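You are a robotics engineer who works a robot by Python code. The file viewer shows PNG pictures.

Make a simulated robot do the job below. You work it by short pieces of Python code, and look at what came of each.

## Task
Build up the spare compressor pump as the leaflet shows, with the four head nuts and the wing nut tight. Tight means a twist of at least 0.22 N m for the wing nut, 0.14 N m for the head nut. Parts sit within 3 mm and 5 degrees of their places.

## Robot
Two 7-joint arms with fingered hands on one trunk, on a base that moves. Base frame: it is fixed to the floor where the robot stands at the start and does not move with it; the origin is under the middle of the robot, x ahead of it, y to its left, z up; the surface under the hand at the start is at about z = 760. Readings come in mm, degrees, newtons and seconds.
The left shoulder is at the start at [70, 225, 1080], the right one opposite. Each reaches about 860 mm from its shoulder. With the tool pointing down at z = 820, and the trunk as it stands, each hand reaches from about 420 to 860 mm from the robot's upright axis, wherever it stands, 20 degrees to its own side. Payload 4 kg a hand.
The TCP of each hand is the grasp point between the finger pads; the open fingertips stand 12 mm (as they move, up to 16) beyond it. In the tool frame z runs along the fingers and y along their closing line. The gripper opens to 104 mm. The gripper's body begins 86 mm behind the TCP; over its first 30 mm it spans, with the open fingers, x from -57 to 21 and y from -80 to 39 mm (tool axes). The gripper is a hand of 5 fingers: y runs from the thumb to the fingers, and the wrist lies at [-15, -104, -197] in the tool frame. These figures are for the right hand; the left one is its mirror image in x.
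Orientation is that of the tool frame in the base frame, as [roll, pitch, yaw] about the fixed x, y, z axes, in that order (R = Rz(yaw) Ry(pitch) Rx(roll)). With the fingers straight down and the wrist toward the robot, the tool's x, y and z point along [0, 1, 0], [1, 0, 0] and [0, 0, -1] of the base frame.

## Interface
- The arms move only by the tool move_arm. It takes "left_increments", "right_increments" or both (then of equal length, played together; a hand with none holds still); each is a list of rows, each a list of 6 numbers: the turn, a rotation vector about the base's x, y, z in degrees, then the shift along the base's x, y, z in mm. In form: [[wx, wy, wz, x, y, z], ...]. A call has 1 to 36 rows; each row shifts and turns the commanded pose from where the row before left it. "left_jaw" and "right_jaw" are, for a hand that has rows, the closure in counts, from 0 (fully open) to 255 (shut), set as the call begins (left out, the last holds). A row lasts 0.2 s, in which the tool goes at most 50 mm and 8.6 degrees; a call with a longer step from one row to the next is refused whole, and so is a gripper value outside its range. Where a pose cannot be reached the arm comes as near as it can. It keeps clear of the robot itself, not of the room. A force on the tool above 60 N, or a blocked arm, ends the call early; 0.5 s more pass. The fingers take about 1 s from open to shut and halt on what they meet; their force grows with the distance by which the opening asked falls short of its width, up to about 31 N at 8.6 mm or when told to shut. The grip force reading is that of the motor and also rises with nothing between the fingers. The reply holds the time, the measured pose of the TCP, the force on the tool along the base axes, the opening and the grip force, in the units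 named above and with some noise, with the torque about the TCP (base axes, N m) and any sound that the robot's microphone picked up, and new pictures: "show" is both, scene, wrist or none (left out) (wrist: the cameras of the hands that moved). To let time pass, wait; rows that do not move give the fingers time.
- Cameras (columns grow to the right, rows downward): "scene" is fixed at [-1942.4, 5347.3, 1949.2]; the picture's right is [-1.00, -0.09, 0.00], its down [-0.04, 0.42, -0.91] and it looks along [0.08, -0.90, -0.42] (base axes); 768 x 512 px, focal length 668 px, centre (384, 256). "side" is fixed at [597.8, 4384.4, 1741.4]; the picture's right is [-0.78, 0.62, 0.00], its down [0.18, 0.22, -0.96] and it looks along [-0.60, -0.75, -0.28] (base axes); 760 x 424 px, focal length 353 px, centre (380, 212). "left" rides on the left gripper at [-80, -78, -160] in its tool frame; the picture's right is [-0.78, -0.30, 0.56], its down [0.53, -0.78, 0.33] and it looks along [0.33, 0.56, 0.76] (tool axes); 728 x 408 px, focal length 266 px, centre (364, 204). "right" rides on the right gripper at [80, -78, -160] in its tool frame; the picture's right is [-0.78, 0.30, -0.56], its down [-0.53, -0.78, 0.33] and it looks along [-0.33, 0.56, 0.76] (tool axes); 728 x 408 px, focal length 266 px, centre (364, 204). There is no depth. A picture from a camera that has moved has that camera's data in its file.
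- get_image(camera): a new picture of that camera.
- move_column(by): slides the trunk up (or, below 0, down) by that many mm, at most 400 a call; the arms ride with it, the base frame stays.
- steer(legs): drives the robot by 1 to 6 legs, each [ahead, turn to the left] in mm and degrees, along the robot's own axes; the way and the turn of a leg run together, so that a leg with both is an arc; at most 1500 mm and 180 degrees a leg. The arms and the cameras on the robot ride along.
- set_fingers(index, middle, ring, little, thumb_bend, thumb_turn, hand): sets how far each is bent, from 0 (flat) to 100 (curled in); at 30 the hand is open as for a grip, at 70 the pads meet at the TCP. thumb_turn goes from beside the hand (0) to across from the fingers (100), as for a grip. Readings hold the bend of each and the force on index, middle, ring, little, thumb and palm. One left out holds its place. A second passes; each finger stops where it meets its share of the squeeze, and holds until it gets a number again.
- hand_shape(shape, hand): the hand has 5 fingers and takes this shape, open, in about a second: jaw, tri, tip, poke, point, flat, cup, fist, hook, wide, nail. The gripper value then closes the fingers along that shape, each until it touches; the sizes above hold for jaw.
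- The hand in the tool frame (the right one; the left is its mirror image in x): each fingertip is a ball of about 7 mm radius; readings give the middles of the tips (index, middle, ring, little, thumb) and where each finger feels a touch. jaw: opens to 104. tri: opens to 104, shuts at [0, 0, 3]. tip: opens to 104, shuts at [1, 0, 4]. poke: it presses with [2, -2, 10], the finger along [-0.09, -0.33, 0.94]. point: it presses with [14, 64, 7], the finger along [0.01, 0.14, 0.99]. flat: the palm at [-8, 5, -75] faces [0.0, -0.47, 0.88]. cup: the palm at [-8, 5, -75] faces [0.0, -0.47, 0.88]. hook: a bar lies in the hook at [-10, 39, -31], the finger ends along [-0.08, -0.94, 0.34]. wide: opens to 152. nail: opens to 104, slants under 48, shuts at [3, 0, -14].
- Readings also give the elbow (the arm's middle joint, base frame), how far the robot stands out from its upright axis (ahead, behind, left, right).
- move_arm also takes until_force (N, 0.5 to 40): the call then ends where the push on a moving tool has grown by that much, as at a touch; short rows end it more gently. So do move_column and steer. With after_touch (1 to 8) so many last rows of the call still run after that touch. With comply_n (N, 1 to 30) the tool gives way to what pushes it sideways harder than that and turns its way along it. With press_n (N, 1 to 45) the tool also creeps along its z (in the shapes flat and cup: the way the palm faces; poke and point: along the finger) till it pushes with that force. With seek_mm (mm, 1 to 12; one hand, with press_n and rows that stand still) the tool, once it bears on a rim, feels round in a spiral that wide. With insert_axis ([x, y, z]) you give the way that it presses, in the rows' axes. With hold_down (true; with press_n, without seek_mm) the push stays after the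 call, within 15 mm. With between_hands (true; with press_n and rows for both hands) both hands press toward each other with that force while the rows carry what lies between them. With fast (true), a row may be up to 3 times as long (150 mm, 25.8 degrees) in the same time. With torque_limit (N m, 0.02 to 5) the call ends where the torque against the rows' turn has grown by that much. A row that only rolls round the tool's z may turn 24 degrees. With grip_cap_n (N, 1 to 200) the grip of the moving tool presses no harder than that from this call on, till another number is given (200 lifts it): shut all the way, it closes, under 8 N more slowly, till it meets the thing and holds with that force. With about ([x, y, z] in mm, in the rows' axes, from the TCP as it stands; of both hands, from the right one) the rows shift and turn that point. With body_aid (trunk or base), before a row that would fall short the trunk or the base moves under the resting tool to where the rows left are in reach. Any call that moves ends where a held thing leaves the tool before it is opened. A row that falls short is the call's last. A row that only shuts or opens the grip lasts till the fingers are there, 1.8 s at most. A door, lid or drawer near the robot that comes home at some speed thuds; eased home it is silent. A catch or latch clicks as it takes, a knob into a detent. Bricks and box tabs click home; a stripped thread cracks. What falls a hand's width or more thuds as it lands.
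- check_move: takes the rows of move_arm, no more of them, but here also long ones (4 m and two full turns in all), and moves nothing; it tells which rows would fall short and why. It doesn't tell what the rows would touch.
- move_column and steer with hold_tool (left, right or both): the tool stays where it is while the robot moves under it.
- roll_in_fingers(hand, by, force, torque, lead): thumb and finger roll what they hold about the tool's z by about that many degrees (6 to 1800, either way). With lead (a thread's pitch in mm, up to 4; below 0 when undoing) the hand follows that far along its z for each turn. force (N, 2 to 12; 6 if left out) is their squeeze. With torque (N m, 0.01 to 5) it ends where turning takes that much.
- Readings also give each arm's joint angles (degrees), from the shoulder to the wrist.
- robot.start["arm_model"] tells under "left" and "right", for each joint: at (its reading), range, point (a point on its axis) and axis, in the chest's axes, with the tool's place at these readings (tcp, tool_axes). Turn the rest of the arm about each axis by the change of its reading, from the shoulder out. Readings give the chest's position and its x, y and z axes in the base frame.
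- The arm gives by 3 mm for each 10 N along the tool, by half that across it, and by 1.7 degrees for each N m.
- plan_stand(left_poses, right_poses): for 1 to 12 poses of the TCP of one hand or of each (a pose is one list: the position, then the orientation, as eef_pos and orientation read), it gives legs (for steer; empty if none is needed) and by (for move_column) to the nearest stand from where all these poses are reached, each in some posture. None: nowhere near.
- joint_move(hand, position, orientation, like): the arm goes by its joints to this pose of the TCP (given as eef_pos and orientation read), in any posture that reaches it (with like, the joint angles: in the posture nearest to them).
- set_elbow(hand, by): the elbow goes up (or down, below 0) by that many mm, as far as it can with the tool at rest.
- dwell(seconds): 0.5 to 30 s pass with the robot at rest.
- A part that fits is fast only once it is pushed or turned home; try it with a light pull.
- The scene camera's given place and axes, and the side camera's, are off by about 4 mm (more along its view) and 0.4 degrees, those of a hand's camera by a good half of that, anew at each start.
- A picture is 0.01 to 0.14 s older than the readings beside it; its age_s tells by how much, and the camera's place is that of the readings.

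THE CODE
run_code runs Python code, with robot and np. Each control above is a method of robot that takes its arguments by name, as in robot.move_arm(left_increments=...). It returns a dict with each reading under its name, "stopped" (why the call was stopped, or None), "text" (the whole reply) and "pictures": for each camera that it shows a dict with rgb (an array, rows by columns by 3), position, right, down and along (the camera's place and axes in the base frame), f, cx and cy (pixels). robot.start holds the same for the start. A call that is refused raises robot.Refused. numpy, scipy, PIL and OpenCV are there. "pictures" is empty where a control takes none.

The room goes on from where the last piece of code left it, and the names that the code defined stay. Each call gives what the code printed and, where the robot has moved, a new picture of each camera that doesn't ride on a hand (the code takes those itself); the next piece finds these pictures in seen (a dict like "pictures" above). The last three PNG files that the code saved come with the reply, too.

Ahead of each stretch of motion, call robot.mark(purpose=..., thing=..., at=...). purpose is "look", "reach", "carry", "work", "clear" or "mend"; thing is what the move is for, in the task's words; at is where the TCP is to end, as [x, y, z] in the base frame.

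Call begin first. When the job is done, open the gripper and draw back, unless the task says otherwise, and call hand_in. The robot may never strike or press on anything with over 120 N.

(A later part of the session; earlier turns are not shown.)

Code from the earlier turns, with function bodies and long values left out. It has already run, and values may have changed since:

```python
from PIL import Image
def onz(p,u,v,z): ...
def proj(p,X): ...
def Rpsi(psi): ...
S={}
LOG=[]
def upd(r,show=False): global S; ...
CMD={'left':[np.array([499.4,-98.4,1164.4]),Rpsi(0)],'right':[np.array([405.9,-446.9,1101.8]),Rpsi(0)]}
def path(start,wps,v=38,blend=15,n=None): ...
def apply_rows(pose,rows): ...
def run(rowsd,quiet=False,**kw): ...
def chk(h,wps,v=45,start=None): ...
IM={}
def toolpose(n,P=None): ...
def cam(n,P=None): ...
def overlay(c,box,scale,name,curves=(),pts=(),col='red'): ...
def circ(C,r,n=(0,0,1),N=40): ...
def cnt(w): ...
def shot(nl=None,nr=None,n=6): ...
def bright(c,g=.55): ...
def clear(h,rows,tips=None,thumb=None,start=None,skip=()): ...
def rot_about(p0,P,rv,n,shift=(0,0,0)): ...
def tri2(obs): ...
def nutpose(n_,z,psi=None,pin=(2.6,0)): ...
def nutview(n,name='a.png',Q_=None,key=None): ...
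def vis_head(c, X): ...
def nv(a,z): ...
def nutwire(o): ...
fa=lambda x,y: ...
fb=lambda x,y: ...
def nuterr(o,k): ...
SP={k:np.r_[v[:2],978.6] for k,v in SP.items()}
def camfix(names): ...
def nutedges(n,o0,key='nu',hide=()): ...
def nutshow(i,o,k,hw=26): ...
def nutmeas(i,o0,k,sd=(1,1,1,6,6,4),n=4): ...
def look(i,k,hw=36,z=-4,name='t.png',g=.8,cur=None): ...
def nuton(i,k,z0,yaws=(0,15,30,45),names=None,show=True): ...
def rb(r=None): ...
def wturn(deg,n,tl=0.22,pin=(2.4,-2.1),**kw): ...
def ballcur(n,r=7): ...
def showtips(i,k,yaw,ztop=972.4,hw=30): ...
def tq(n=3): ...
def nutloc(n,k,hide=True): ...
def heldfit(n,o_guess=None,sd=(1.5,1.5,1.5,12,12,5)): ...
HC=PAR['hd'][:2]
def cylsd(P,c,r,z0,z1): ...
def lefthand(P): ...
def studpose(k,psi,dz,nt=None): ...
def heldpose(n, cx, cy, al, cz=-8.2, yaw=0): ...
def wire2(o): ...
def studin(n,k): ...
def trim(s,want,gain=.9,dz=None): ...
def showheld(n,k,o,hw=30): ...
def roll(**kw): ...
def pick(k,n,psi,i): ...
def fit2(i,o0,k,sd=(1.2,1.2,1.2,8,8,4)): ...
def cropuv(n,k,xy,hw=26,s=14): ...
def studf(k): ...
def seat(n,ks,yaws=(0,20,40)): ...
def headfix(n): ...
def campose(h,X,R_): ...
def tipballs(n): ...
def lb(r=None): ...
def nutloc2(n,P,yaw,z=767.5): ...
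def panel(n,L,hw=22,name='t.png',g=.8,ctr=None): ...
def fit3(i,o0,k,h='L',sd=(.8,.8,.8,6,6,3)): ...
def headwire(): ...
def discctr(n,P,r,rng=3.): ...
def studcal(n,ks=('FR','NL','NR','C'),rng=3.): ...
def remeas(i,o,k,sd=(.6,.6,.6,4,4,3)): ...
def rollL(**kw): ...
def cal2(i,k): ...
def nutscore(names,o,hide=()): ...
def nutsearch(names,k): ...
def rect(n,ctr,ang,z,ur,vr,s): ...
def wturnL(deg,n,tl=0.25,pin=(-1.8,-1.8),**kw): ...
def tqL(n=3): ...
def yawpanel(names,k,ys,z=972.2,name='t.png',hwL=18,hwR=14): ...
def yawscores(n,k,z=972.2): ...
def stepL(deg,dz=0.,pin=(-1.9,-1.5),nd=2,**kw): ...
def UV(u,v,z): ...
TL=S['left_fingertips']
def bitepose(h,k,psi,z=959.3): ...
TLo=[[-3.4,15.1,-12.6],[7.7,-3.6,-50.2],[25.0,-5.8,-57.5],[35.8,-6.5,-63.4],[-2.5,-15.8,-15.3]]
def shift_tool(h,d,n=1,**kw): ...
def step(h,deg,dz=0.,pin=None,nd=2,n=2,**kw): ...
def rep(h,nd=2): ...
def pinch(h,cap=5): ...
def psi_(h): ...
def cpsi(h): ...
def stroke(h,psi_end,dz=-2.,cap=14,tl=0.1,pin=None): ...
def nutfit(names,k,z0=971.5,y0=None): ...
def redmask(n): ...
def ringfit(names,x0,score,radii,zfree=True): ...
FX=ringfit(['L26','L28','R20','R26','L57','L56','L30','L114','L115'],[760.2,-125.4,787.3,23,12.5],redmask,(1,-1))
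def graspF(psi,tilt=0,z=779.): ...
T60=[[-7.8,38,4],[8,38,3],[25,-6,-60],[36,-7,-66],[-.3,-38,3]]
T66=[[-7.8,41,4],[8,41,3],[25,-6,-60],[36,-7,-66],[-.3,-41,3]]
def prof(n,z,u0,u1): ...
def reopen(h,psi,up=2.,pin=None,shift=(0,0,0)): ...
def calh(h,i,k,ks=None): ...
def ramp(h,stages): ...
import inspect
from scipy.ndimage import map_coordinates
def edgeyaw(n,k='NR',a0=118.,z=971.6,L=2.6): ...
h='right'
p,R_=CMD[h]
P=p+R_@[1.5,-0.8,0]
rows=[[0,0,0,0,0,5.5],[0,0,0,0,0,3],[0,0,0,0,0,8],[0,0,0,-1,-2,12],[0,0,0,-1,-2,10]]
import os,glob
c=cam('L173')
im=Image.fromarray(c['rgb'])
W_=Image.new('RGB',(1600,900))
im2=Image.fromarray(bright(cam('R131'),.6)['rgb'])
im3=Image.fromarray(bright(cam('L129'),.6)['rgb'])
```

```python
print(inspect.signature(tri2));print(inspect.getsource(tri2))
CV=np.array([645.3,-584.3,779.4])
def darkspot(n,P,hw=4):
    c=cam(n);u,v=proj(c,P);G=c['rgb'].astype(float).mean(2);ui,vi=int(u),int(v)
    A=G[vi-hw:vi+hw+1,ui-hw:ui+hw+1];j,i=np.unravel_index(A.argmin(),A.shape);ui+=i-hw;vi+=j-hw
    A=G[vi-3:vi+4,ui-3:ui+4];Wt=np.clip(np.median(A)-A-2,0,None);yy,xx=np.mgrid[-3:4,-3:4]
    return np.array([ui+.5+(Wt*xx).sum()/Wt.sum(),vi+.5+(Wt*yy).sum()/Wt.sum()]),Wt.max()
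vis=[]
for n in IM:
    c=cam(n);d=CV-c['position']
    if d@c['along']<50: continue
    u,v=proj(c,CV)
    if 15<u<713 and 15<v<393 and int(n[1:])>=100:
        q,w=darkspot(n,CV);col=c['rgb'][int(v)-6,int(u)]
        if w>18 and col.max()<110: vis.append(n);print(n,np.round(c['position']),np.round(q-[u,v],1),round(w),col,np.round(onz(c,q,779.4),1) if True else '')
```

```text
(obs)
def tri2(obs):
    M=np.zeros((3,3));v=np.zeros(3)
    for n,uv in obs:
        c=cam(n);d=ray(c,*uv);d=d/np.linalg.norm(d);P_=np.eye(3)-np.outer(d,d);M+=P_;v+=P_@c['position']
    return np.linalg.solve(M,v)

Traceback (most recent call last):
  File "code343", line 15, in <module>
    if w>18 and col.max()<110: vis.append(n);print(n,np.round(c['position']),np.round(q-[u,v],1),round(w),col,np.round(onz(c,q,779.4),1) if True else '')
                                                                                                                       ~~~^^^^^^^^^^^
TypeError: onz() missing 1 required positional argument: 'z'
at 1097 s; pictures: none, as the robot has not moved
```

```python
vis=[];obs=[]
for n in IM:
    c=cam(n);d=CV-c['position']
    if d@c['along']<50: continue
    u,v=proj(c,CV)
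    if 15<u<713 and 15<v<393 and int(n[1:])>=100:
        q,w=darkspot(n,CV);col=c['rgb'][int(v)-6,int(u)]
        if w>18 and col.max()<110: vis.append(n);obs.append((n,q));print(n,np.round(c['position']),np.round(q-[u,v],1),round(w),col,np.round(onz(c,*q,779.4),1))
```

```text
L100 [ 599. -187. 1075.] [ 4.1 -0.3] 52 [62 65 61] [ 640.6 -591.4  779.4]
R100 [ 508. -329. 1129.] [ 3.4 -3.1] 27 [84 87 86] [ 650.2 -593.2  779.4]
L101 [ 598. -187. 1075.] [ 3.8 -0.5] 56 [63 66 63] [ 641.2 -591.4  779.4]
L102 [ 596. -187. 1076.] [2.2 0. ] 54 [62 65 62] [ 642.5 -587.8  779.4]
L103 [ 597. -187. 1076.] [ 2.6 -0.1] 57 [63 66 63] [ 642.3 -588.6  779.4]
R103 [ 508. -328. 1117.] [ 3.3 -5.2] 27 [100 105 102] [ 654.  -594.4  779.4]
L104 [ 595. -188. 1075.] [ 2.5 -0.8] 55 [59 62 58] [ 643.2 -590.   779.4]
R104 [ 508. -328. 1116.] [ 3.9 -5.4] 22 [ 98 104 101] [ 654.4 -595.7  779.4]
L105 [ 597. -187. 1076.] [ 2.8 -1.1] 50 [60 63 59] [ 643.2 -591.1  779.4]
L108 [ 597. -185. 1078.] [ 0.4 -0.5] 55 [63 66 62] [ 645.4 -586.   779.4]
R108 [ 562. -284. 1132.] [1.1 0.9] 36 [56 59 61] [ 643.6 -586.5  779.4]
L109 [ 597. -185. 1079.] [ 0.3 -0.1] 56 [62 65 61] [ 645.  -585.   779.4]
R109 [ 561. -283. 1129.] [1.  1.7] 31 [54 57 58] [ 642.3 -585.9  779.4]
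L110 [ 599. -187. 1078.] [2.6 0.4] 55 [62 65 61] [ 641.6 -587.7  779.4]
R110 [ 560. -280. 1131.] [0.4 0.9] 38 [52 54 55] [ 643.6 -584.9  779.4]
L111 [ 597. -187. 1077.] [1.8 0.7] 53 [60 62 59] [ 642.4 -585.7  779.4]
R111 [ 561. -282. 1125.] [ 0.3 -0.1] 34 [24 28 33] [ 645.5 -585.1  779.4]
L112 [ 597. -186. 1077.] [1.7 0.7] 55 [63 65 62] [ 642.4 -585.6  779.4]
R112 [ 561. -280. 1126.] [ 0.  -0.2] 34 [26 28 32] [ 645.6 -584.4  779.4]
L116 [ 477. -416. 1137.] [-0.7  0.7] 61 [62 65 61] [ 645.7 -583.1  779.4]
L117 [ 477. -416. 1133.] [-0.1  0.6] 58 [62 65 61] [ 645.1 -583.5  779.4]
L118 [ 478. -414. 1130.] [ 0.2 -0.4] 54 [62 65 62] [ 645.4 -585.   779.4]
L119 [ 478. -415. 1122.] [ 0.1 -0.2] 53 [61 64 61] [ 645.3 -584.6  779.4]
L120 [ 479. -415. 1123.] [ 0.  -0.1] 53 [59 62 59] [ 645.3 -584.5  779.4]
L121 [ 478. -415. 1120.] [ 0.1 -0.1] 55 [58 61 57] [ 645.3 -584.5  779.4]
L122 [ 474. -394. 1119.] [ 0.4 -0.1] 60 [62 64 61] [ 644.7 -584.5  779.4]
L123 [ 478. -354. 1121.] [ 0.  -0.2] 59 [59 62 59] [ 645.3 -584.7  779.4]
L124 [ 483. -341. 1120.] [-5.2 -3.5] 19 [60 63 60] [ 654.4 -594.7  779.4]
L125 [ 475. -401. 1132.] [ 0.3 -0. ] 58 [60 63 59] [ 644.9 -584.4  779.4]
L126 [ 478. -418. 1119.] [ 0.1 -0.2] 53 [59 62 59] [ 645.3 -584.6  779.4]
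L127 [ 478. -418. 1120.] [ 0.2 -0.2] 54 [59 63 59] [ 645.2 -584.6  779.4]
L128 [ 482. -430. 1120.] [-0.2 -0.1] 50 [58 60 57] [ 645.7 -584.3  779.4]
L129 [ 476. -376. 1119.] [-0.2 -0. ] 60 [60 63 59] [ 645.7 -584.4  779.4]
L131 [ 507. -479. 1138.] [-2.7  0.2] 34 [62 64 62] [ 645.  -582.7  779.4]
R131 [ 431. -557. 1129.] [-0.   0.4] 50 [57 60 59] [ 644.8 -584.6  779.4]
L133 [ 463. -468. 1117.] [ 0.9 -1.6] 38 [64 66 63] [ 646.8 -585.7  779.4]
L136 [ 470. -469. 1119.] [-1.5 -0.6] 45 [61 64 61] [ 646.5 -583.6  779.4]
L137 [ 471. -471. 1119.] [-0.4 -0. ] 43 [63 66 62] [ 645.4 -584.   779.4]
L138 [ 435. -439. 1118.] [-0.6  0.2] 56 [66 68 65] [ 645.7 -583.8  779.4]
L139 [ 431. -433. 1119.] [ 0.2 -0.5] 54 [62 65 62] [ 645.7 -584.9  779.4]
L140 [ 447. -454. 1119.] [ 0.3 -0. ] 45 [61 64 61] [ 645.1 -584.5  779.4]
L141 [ 425. -424. 1121.] [-0.7  0.1] 57 [60 63 59] [ 645.9 -583.8  779.4]
R144 [ 513. -360. 1117.] [ 2.7 -6.1] 20 [32 35 36] [ 656.6 -588.1  779.4]
R145 [ 462. -452. 1116.] [1.3 1.4] 40 [56 59 57] [ 646.6 -586.6  779.4]
code343:7: RuntimeWarning: invalid value encountered in scalar divide
  return np.array([ui+.5+(Wt*xx).sum()/Wt.sum(),vi+.5+(Wt*yy).sum()/Wt.sum()]),Wt.max()
R147 [ 476. -399. 1115.] [5.6 5. ] 27 [84 90 94] [ 646.4 -596.4  779.4]
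R148 [ 476. -399. 1112.] [4.5 5.3] 26 [87 93 97] [ 644.7 -595.   779.4]
R151 [ 466. -471. 1113.] [0.4 1.4] 40 [55 57 55] [ 645.6 -585.9  779.4]
R152 [ 463. -432. 1113.] [-0.4  0.1] 43 [56 59 56] [ 644.7 -584.   779.4]
R158 [ 528. -331. 1113.] [-0. -1.] 24 [54 57 54] [ 646.9 -585.2  779.4]
R173 [ 499. -331. 1144.] [5.8 5.5] 28 [100 104 101] [ 634.4 -592.8  779.4]
at 1097 s; pictures: none, as the robot has not moved
```

```python
gray=lambda n:cam(n)['rgb'].astype(float).mean(2)
print(ringfit(['R131','L129','L126'],[645.3,-584.4,779.4,30.],lambda n:-np.abs(gray(n)-60).clip(0,25),[1]))
print(ringfit(['L173'],[FX[0],FX[1],787.1,27,14.2],redmask,[1,-1]) if False else FX)
cur=[(circ(np.array([645.3,-584.4,779.4]),30),'red'),(circ(np.array([645.3,-584.4,761]),30),'yellow'),(circ(np.array([645.3,-584.4,779.4]),3.5),'red')]
W_=Image.new('RGB',(1600,1000))
for j,n in enumerate(['R131','L129','L126']):
    c=cam(n);u,v=proj(c,CV).astype(int);overlay(bright(c,.7),(u-32,v-32,u+32,v+32),8,'t.png',cur);W_.paste(Image.open('t.png'),(520*j,0))
WN=tri2([('R131',(274.6,373.8)),('L129',(631.,49.5))]);print(WN)
for j,n in enumerate(['R131','L129','L126']):
    W_.paste(rect(n,WN[:2],0,WN[2],(-30,30),(-30,30),8),(520*j,515))
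W_.save('a.png')
c=cam('L173');u,v=proj(c,np.r_[FX[:2],780]).astype(int)
overlay(c,(u-45,v-45,u+45,v+45),8,'b.png',[(circ(np.r_[FX[:2],787.1],27),'blue'),(circ(np.r_[FX[:2],787.1],14.2),'blue'),(circ(np.r_[FX[:2],761],27),'green')])
```

```text
['R131', 'L129', 'L126'] [ 646.1 -584.8  777.3   30. ] 33.929
[ 646.1 -584.8  777.3   30. ]
[ 758.6 -125.5  787.1   27.    14.2]
[ 437.9 -682.2  777.8]
at 1097 s; pictures: t.png, a.png, b.png
```

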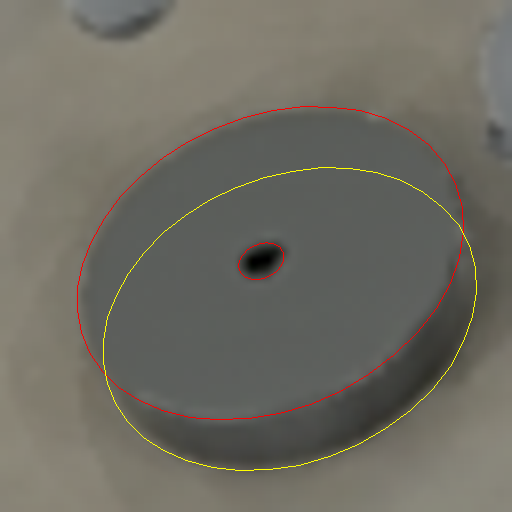

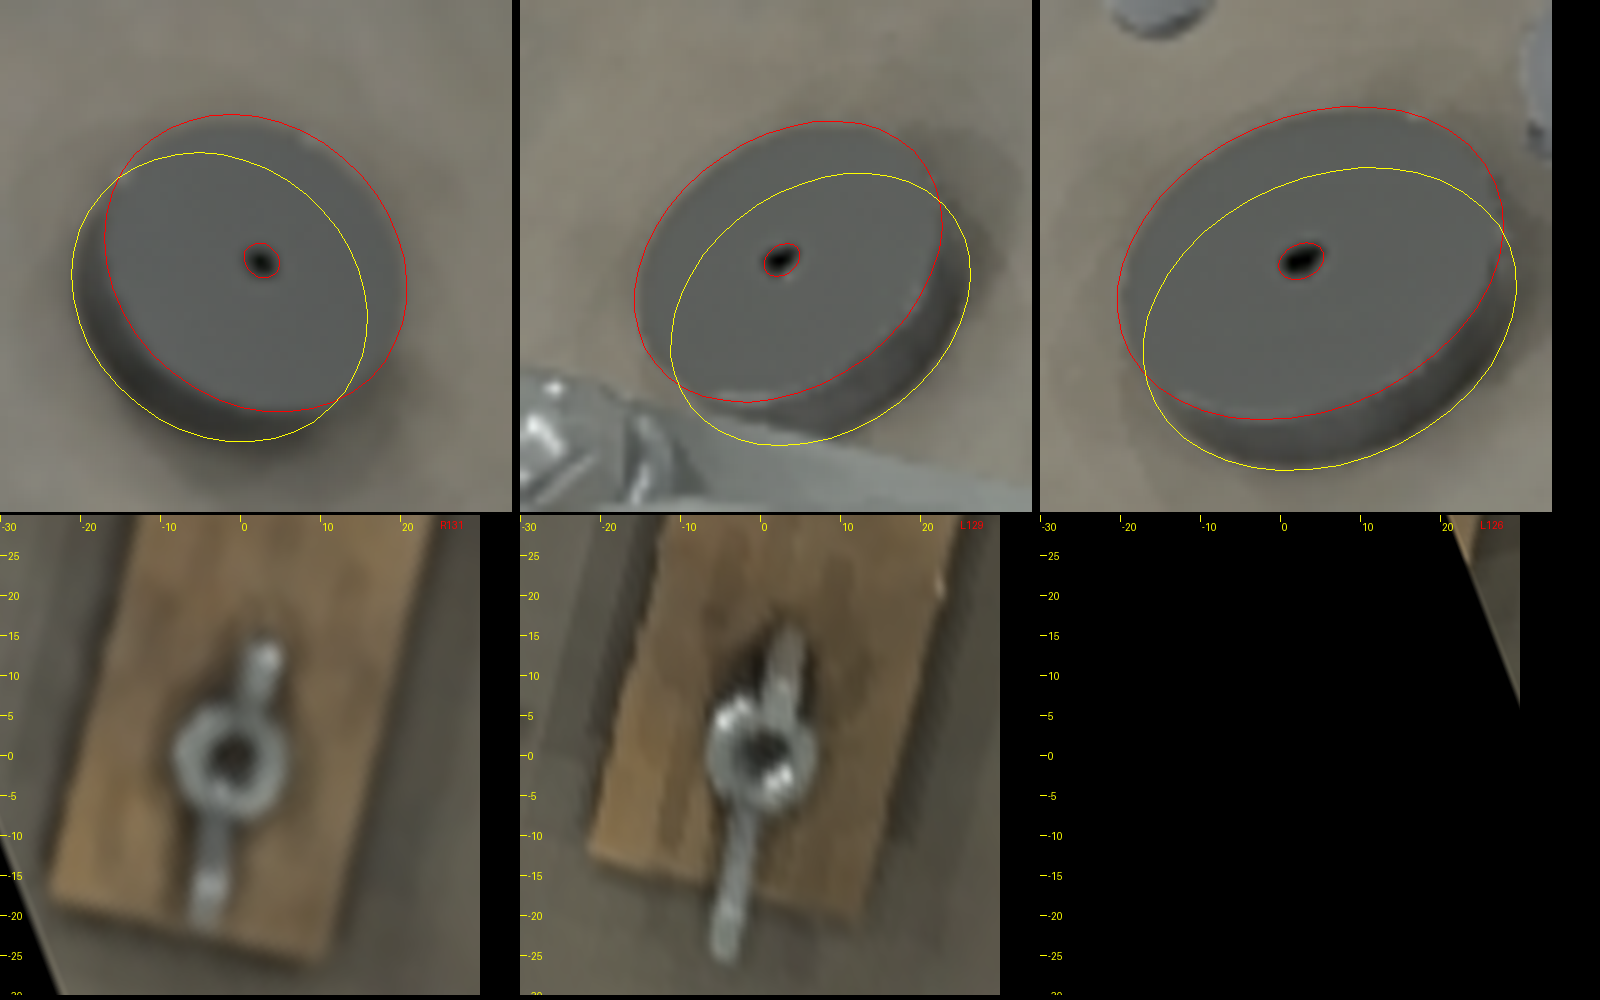

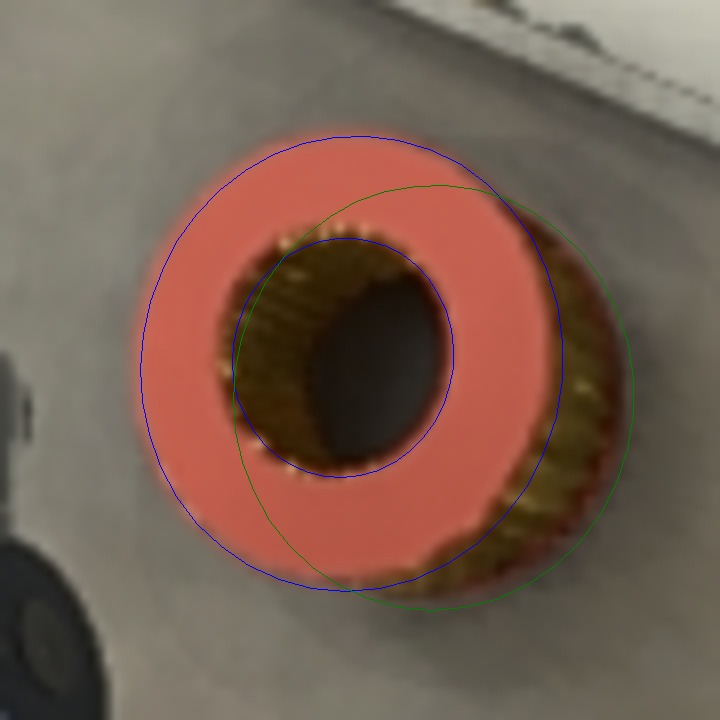

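```python
print(T60,T66,TL,TLo)
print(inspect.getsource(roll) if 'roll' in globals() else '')
ks=set()
for l in LOG: ks|=set(l.keys())
print([k for k in ks if 'left' not in k and 'right' not in k], [k for k in ks if 'roll' in k])
gF=graspF(42);gF[0]=gF[0]-gF[1]@[1.5,0,0]+[-0.3,0.6,0]
rowsL=path(CMD['left'],[(gF[0]+[-2,0,40],gF[1]),(gF[0],gF[1])],v=25)
print(len(rowsL));clear('left',rowsL,tips=T66,skip=('lefthand','filter'))
PARKR=[np.array([545.,-645,935]),Rpsi(-28)]
wr=[(np.array([505,-500,1000.]),Rpsi(-38)),tuple(PARKR)]
rowsR=path(CMD['right'],wr,v=38);print(len(rowsR));clear('right',rowsR,skip=('lefthand',))
chk('right',wr)
for psi in (-28,-15,-40):
    chk('right',wr+[(np.array([645.3,-584.4,773.]),Rpsi(psi))])
c=cam('R173');print(onz(c,440,372.5,761),onz(c,345,407,761),onz(c,397,95,761))
```

```text
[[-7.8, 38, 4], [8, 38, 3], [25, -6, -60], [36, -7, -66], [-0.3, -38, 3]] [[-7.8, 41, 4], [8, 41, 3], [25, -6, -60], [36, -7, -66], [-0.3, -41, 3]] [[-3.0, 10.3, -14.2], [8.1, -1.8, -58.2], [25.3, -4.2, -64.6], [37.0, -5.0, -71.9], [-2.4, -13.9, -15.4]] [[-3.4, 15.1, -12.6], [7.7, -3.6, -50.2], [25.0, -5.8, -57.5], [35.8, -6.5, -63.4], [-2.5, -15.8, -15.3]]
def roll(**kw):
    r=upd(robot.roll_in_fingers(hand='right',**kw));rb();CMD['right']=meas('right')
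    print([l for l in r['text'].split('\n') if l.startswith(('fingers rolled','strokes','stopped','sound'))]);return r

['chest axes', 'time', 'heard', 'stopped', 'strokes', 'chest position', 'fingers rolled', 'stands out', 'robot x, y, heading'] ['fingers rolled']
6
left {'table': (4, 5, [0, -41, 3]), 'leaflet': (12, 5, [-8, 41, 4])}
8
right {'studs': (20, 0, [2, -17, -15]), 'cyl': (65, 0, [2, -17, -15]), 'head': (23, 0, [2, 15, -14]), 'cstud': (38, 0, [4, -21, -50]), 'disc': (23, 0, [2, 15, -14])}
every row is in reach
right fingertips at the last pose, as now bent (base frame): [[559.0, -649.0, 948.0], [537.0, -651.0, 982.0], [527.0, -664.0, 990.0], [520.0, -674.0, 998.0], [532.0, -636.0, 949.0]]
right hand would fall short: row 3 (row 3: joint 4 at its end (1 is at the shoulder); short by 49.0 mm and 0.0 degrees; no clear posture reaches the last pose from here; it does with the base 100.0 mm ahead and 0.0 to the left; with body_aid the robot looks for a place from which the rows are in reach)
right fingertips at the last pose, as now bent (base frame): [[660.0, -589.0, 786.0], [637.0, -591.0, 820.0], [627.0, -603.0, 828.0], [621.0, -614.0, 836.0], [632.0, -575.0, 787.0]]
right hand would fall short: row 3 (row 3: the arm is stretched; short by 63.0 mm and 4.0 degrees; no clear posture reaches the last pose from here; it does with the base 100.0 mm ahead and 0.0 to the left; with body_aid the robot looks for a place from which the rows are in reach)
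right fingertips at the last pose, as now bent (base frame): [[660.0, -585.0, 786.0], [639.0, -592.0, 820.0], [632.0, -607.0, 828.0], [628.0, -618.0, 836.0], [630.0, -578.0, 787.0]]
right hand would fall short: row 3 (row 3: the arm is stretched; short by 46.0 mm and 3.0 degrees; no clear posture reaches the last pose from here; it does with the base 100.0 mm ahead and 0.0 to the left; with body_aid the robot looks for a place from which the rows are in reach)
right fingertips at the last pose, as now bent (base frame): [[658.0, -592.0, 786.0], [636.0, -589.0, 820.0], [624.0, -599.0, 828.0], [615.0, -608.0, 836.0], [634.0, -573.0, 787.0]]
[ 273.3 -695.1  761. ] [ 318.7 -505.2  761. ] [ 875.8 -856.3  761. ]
at 1097 s; pictures: scene, side
```

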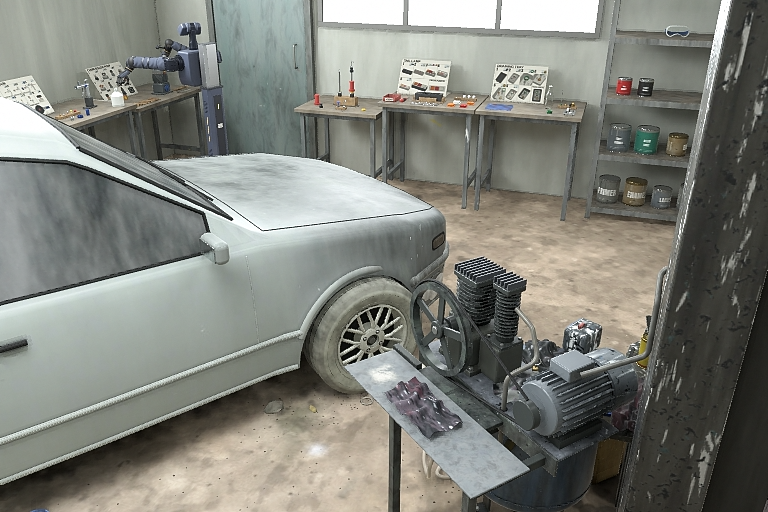

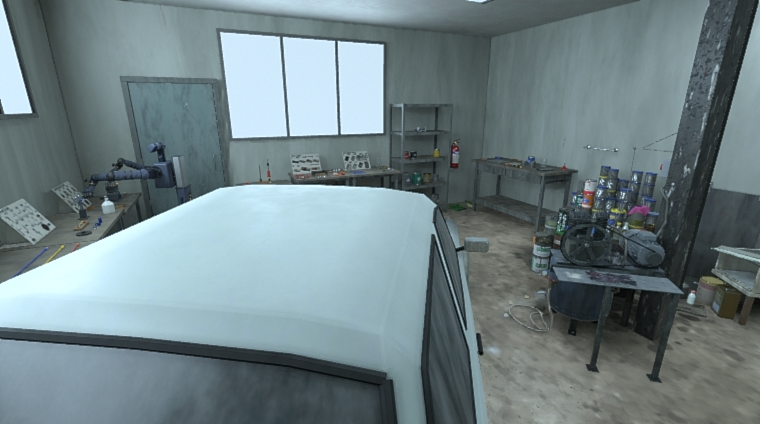

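```python
robot.mark(purpose='reach',thing='filter element',at=[float(x) for x in gF[0]])
upd(robot.hand_shape(shape='tri',hand='left'))
wl=[(gF[0]+[-2,0,40],gF[1]),(gF[0],gF[1])]
r=run({'left':path(CMD['left'],wl,38,15,9),'right':path(CMD['right'],wr,38,15,9)},left_jaw=cnt(66))
print(S['left_fingertips'],S['left_finger forces'])
shot(nl='L174',nr='R174',n=6)
c=cam('L174');u,v=proj(c,np.r_[FX[:2],780]).astype(int)
overlay(c,(u-80,v-80,u+80,v+80),5,'a.png',[(circ(np.r_[FX[:2],787.1],27),'blue'),(circ(np.r_[FX[:2],787.1],14.2),'blue'),(circ(np.r_[FX[:2],761],27),'green')])
Image.fromarray(bright(cam('R174'),.8)['rgb']).resize((1456,816),Image.BICUBIC).save('b.png')
```

```text
left t 1100.0 pos [761.0, -124.6, 779.4] cmd [ 759.3 -126.   779. ] rpy [179.8, 0.0, 132.0] F [-0.2, -0.6, 0.2] T [-0.02, 0.0, -0.04] 
  w 67.2 gf 0.0 [0.0, 0.0, 0.1, 0.0, 0.1, 0.0] q [83.1, 19.5, -101.8, 52.5, -122.3, 86.8, -68.9] el [520.2, 75.1, 1055.6] chest z 1100.3
right t 1100.0 pos [543.7, -643.7, 934.6] cmd [ 545. -645.  935.] rpy [-179.5, -0.2, 62.0] F [-0.5, 0.1, -0.4] T [0.03, -0.01, 0.0] 
  w 16.9 gf 0.1 [0.0, 0.0, 0.0, 0.1, 0.0, 0.1] q [79.3, 27.8, -53.1, 48.5, 53.8, -70.4, 11.6] el [163.2, -504.9, 1053.8] chest z 1100.3
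  >> left joints allow a turn about the tool's z of: [90.0, -20.0] | right joints allow a turn about the tool's z of: [60.0, -30.0]
[[-8.2, 39.9, 3.4], [9.4, 40.6, 4.3], [25.4, -7.4, -55.1], [37.2, -8.0, -61.0], [-0.2, -40.8, 3.2]] [0.0, 0.0, 0.1, 0.0, 0.1, 0.0]
at 1100 s; pictures: scene, side, a.png, b.png
```

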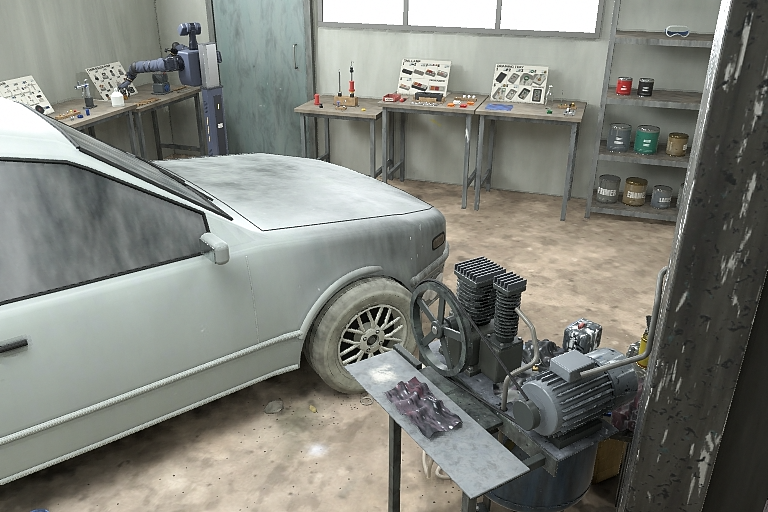

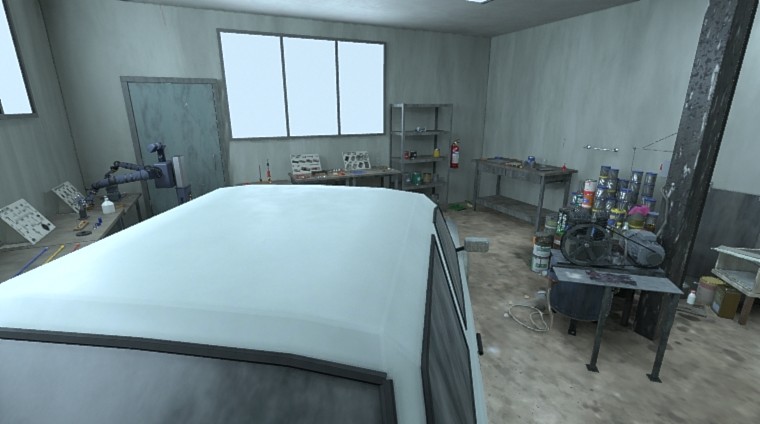

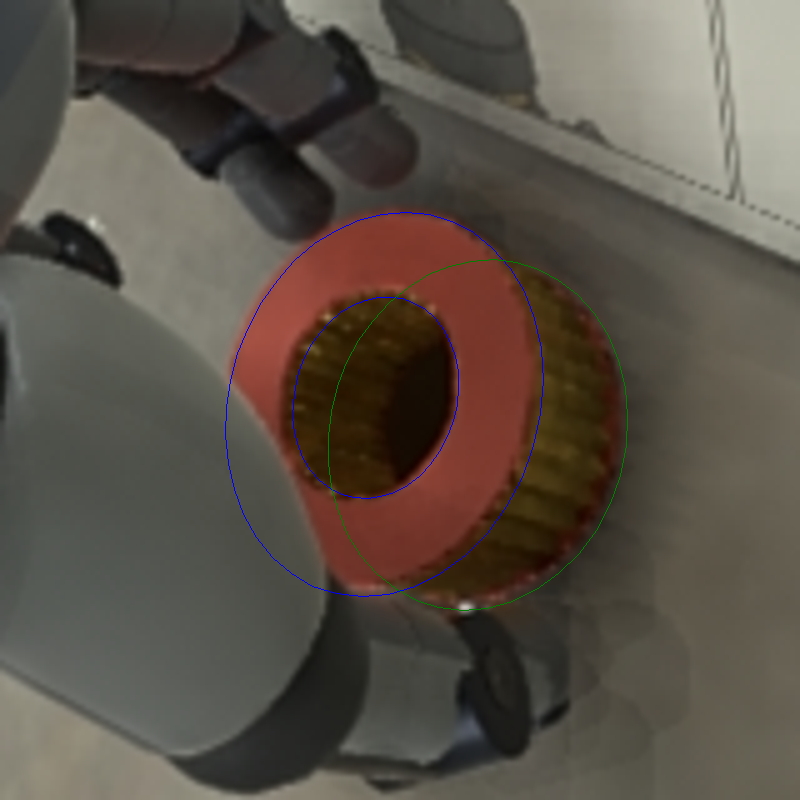

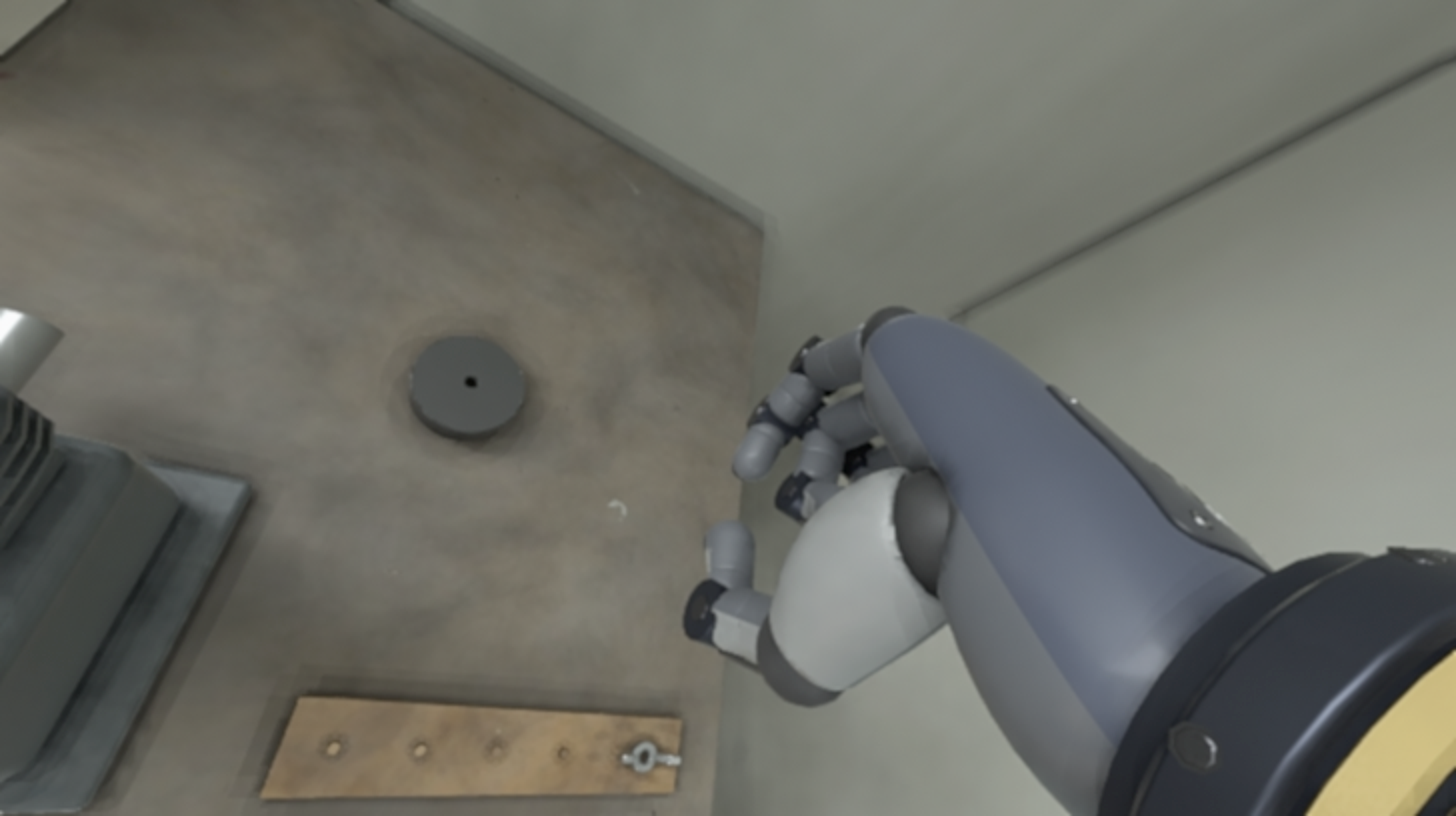

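```python
shift_tool('left',[0,-1.2,0],1,left_jaw=255,grip_cap_n=8)
for i in range(4):
    if min(S['left_finger forces'][4],S['left_finger forces'][0]+S['left_finger forces'][1])>4: break
    upd(robot.dwell(seconds=0.5))
print(S['left_eef_pos'],S['left_grip_width'],S['left_finger forces'],S['left_fingertips'],S.get('left_touch'),S['left_contact_force'])
```

```text
>> left joints allow a turn about the tool's z of: [90.0, -20.0]
[759.8, -126.0, 778.7] 46.3 [2.0, 2.4, 0.0, 0.0, 4.3, 0.0] [[-9.0, 29.0, 4.5], [9.0, 28.3, 4.0], [24.9, -6.7, -57.2], [36.0, -8.6, -63.4], [-0.5, -33.1, 2.6]] [[-7.3, 23.6, 3.9], [7.2, 23.8, 3.9], None, None, [-1.5, -27.2, 3.5]] [-0.4, 0.3, -0.2]
at 1101 s; pictures: scene, side
```

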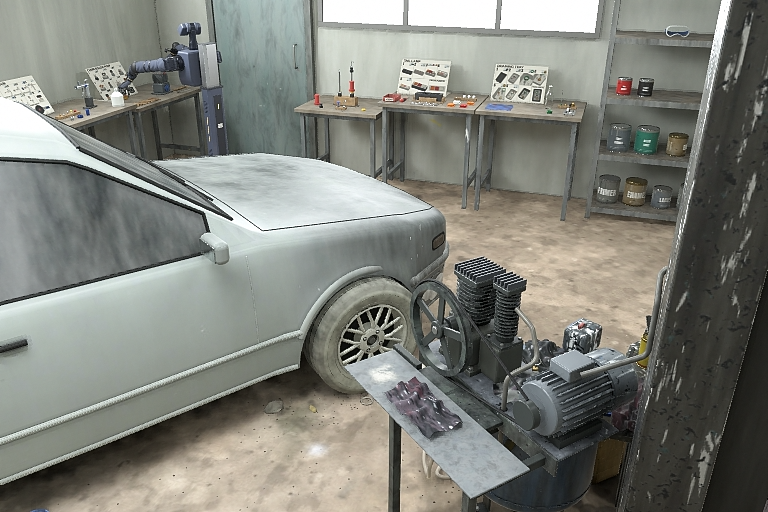

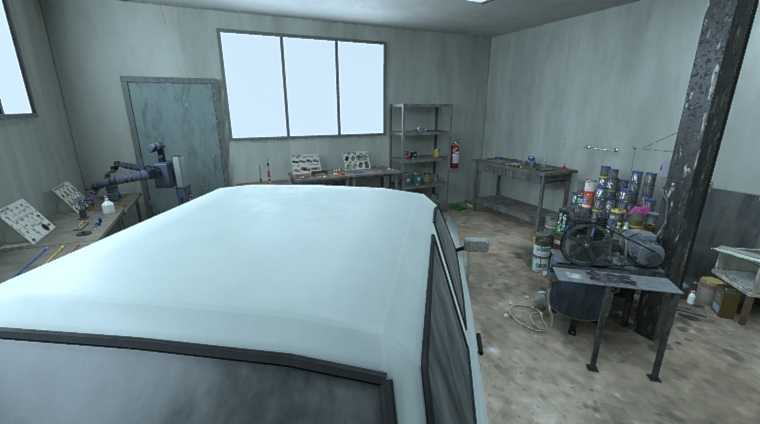

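```python
FIN=np.array([0.3,-1.2,17.7])
Rp=Rpsi(-25);CS=np.array([544.5,-409.5]);tgt=np.r_[CS,1042.]-Rp@FIN
wl=[(CMD['left'][0]+[-4,0,70],Rpsi(42)),(np.array([640,-290,1050.]),Rpsi(2)),(tgt,Rp)]
rows=path(CMD['left'],wl,36,40);print(len(rows),tgt)
clear('left',rows,skip=('lefthand','filter'));print(robot.check_move(left_increments=rows)['text'].split('\n')[0])
pose=CMD['left'];m=1e9
for r_ in rows:
    pose=apply_rows(pose,[r_]);b=pose[0]+pose[1]@FIN
    if np.linalg.norm(b[:2]-CS)<110: print(np.round(b-np.r_[CS,1030.2]))
```

```text
16 [ 545.5 -410.3 1059.7]
left {'studs': (68, 14, [0, -33, 3]), 'table': (10, 0, [0, -33, 3]), 'head': (28, 14, [0, -33, 3]), 'leaflet': (21, 0, [-9, 29, 4]), 'cstud': (28, 15, [0, -33, 3]), 'disc': (59, 13, [0, -33, 3])}
every row is in reach
[67. 85.  3.]
[45. 58.  7.]
[24. 31.  9.]
[ 7.  9. 11.]
[-0. -0. 12.]
at 1101 s; pictures: scene, side
```

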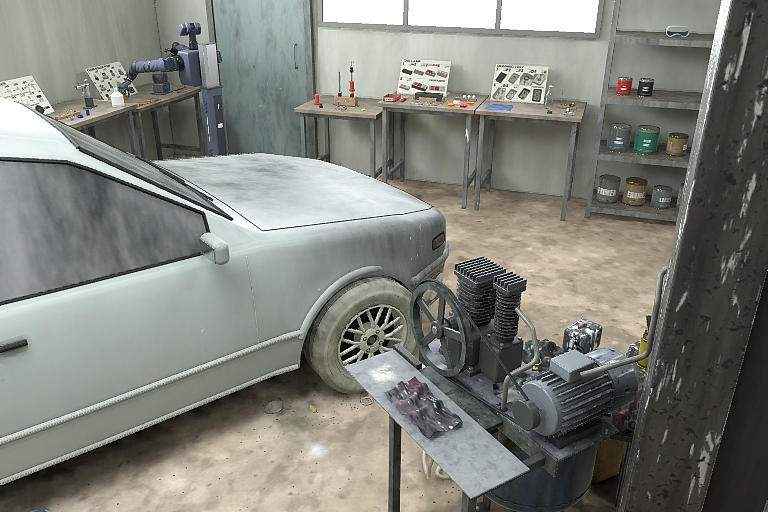

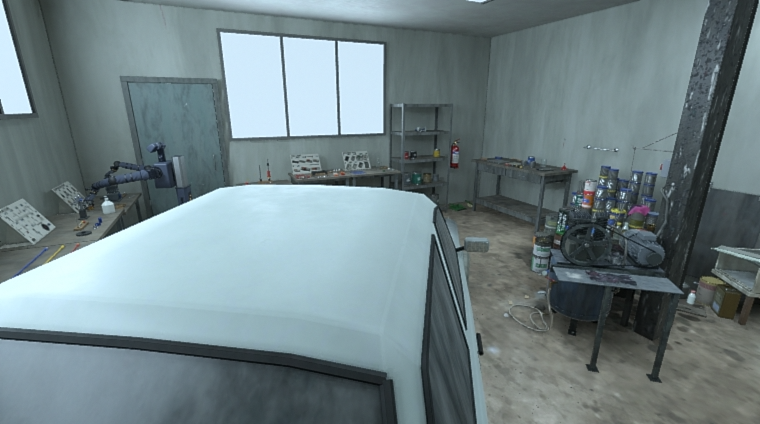

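```python
low=np.r_[CS,997.]-Rp@FIN
robot.mark(purpose='carry',thing='filter element',at=[float(low[0]),float(low[1]),1003.3])
wl=[(CMD['left'][0]+[-4,0,70],Rpsi(42)),(np.array([640,-290,1068.]),Rpsi(0)),(tgt+[0,0,10],Rp)]
rows=path(CMD['left'],wl,36,40);e=apply_rows(CMD['left'],rows);rows+=path(e,[(low,Rp)],18)
run({'left':rows})
print(S['left_finger forces'],S.get('left_touch'))
shot(nl='L175',n=8)
c=cam('L175');u,v=proj(c,np.r_[HC,1000]).astype(int)
p,R_=toolpose('L175');b=p+R_@FIN
overlay(c,(u-100,v-100,u+100,v+100),5,'a.png',[(circ(b+[0,0,26],27),'blue'),(circ(b+[0,0,26],14.2),'blue'),(circ(b,27),'green'),(circ(np.r_[HC,985.6],28),'yellow'),(circ(np.r_[HC,1030.2],3),'yellow')]+[(circ(SP[k],4),'yellow') for k in SP])
```

```text
left t 1106.4 pos [546.8, -410.0, 1016.0] cmd [ 545.5 -410.3 1014.7] rpy [-179.8, 0.1, 64.9] F [0.6, -0.4, -0.4] T [-0.01, 0.01, -0.03] 
  w 45.2 gf 8.1 [4.1, 4.2, 0.0, 0.0, 8.1, 0.0] q [103.5, -4.0, -89.9, 58.4, -112.1, 82.2, -111.4] el [455.5, -43.4, 1177.0] chest z 1100.2
  >> left_touch: [[-7.9, 23.6, 3.4], [7.1, 24.0, 4.7], -, -, [-1.1, -26.5, 3.0]] | left joints allow a turn about the tool's z of: [50.0, -30.0]
[4.1, 4.2, 0.0, 0.0, 8.1, 0.0] [[-7.9, 23.6, 3.4], [7.1, 24.0, 4.7], None, None, [-1.1, -26.5, 3.0]]
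at 1106 s; pictures: scene, side, a.png
```

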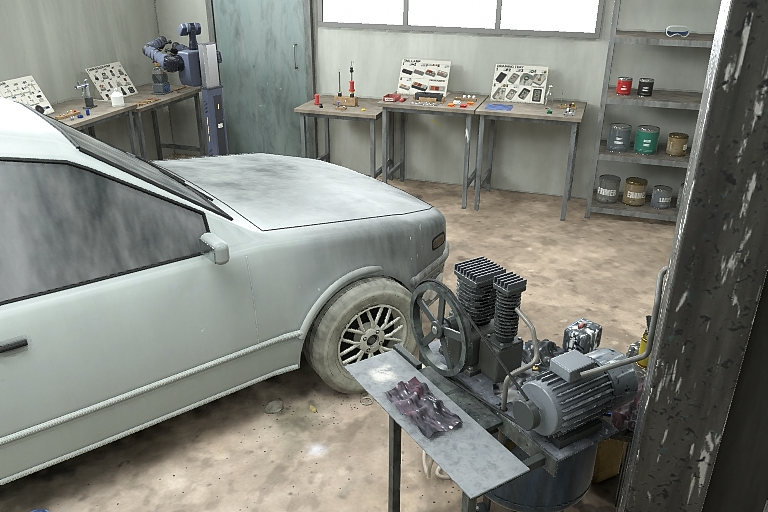

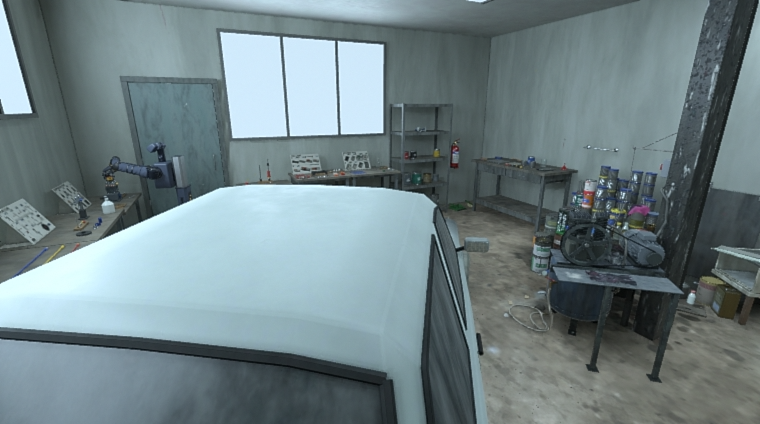

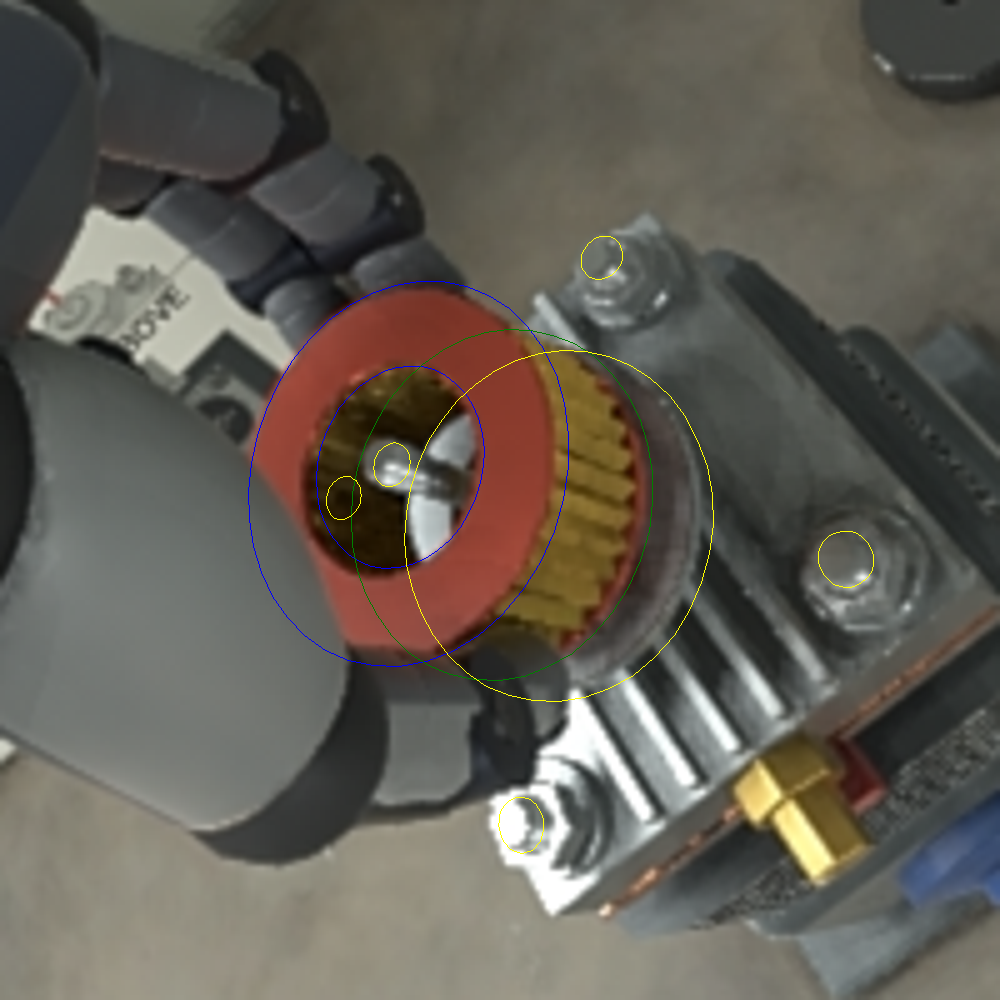

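```python
IM['L175']['d']=np.array([0,-1.,0,0,0,0]);studcal('L175',ks=['FR','NR'],rng=4)
p,R_=toolpose('L175');b=p+R_@FIN;print(p,b)
c=cam('L175');RM=redmask('L175')
from scipy.optimize import least_squares
def edgepts(c,G,C,r,sg,rng=4,ths=None):
    out=[]
    for t in (np.radians(np.arange(0,360,6)) if ths is None else ths):
        e=np.array([np.cos(t),np.sin(t),0]);rr=np.arange(r-rng,r+rng,.1);U=proj(c,C+rr[:,None]*e);g=map_coordinates(G,[U[:,1]-.5,U[:,0]-.5],order=3)
        d=-sg*(g[8:]-g[:-8]);j=d.argmax();out.append((np.degrees(t),rr[j+4],d[j],*U[j+4]))
    return np.array(out)
C0=b+[0,0,26]
Eo=edgepts(c,RM,C0,26,1);Ei=edgepts(c,RM,C0,14.2,-1)
print(np.round(Eo[::2,:3],2).tolist());print(np.round(Ei[::2,:3],2).tolist())
```

```text
FR [ 5.   4.  -2.2] NR [ 8.  -1.4 -1.2] 
 L175 [-1.  -0.4 -0.3  0.  -0.   0.1] res [-4.4  1.   0.6 -0.2]
[ 546.8 -411.2 1016.7] [ 545.8 -410.5  999. ]
[[0.0, 26.5, 0.1], [12.0, 28.6, 0.08], [24.0, 26.9, 0.07], [36.0, 27.1, 0.05], [48.0, 22.4, 0.05], [60.0, 25.8, 0.0], [72.0, 23.3, 0.0], [84.0, 23.6, 0.01], [96.0, 22.4, 0.01], [108.0, 22.5, 0.06], [120.0, 25.4, 0.06], [132.0, 25.1, 0.06], [144.0, 26.5, 0.05], [156.0, 26.7, 0.17], [168.0, 26.9, 0.09], [180.0, 25.6, 0.05], [192.0, 25.4, 0.08], [204.0, 25.4, 0.11], [216.0, 24.9, 0.1], [228.0, 24.9, 0.11], [240.0, 24.9, 0.11], [252.0, 24.9, 0.14], [264.0, 25.0, 0.14], [276.0, 25.0, 0.13], [288.0, 25.7, 0.16], [300.0, 26.6, 0.11], [312.0, 26.8, 0.09], [324.0, 26.8, 0.09], [336.0, 28.2, 0.14], [348.0, 27.8, 0.07]]
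[[0.0, 12.9, 0.06], [12.0, 15.5, 0.07], [24.0, 15.0, 0.05], [36.0, 14.7, 0.08], [48.0, 14.6, 0.11], [60.0, 14.5, 0.09], [72.0, 15.6, 0.16], [84.0, 15.4, 0.11], [96.0, 14.7, 0.09], [108.0, 14.8, 0.08], [120.0, 14.2, 0.12], [132.0, 13.7, 0.1], [144.0, 13.3, 0.17], [156.0, 14.7, 0.14], [168.0, 14.4, 0.14], [180.0, 12.8, 0.16], [192.0, 13.0, 0.09], [204.0, 12.5, 0.08], [216.0, 12.0, 0.16], [228.0, 13.1, 0.11], [240.0, 13.3, 0.12], [252.0, 12.5, 0.09], [264.0, 11.8, 0.1], [276.0, 14.2, 0.08], [288.0, 13.5, 0.1], [300.0, 14.5, 0.09], [312.0, 14.1, 0.06], [324.0, 14.4, 0.07], [336.0, 13.7, 0.08], [348.0, 14.0, 0.1]]
at 1106 s; pictures: none, as the robot has not moved
```

```python
IM['L175']['d']=np.array([0,-.5,0,0,0,0]);c=cam('L175')
p,R_=toolpose('L175');b=p+R_@FIN;C0=b+[0,0,26]
I=c['rgb'].astype(float);G=(I[...,0]-I[...,1])
Eo=edgepts(c,G,C0,26,1);Ei=edgepts(c,G,C0,14.2,-1)
Eo=Eo[(Eo[:,2]>12)];Ei=Ei[Ei[:,2]>12]
def res(x):
    Po=np.array([onz(c,*e[3:],x[2]) for e in Eo]);Pi=np.array([onz(c,*e[3:],x[2]) for e in Ei])
    return np.r_[np.linalg.norm(Po[:,:2]-x[:2],axis=1)-x[3],np.linalg.norm(Pi[:,:2]-x[:2],axis=1)-x[4],(x[2]-C0[2])*5]
f=least_squares(res,[*C0,26,14.2],loss='soft_l1',f_scale=.3);print(np.round(f.x,1),C0,len(Eo),len(Ei))
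u,v=proj(c,np.r_[HC,1012]).astype(int)
overlay(c,(u-55,v-55,u+55,v+55),9,'a.png',[(circ(f.x[:3],f.x[3]),'blue'),(circ(f.x[:3],f.x[4]),'blue'),(circ(f.x[:3]-[0,0,26],f.x[3]),'green'),(circ(np.r_[HC,985.6],27.6),'yellow'),(circ(np.r_[HC,1030.2],3),'red')]+[(circ(SP[k],4),'yellow') for k in SP])
```

```text
[ 547.6 -409.4 1025.3   26.3   14.6] [ 546.8 -410.5 1025.3] 51 60
at 1106 s; pictures: a.png
```

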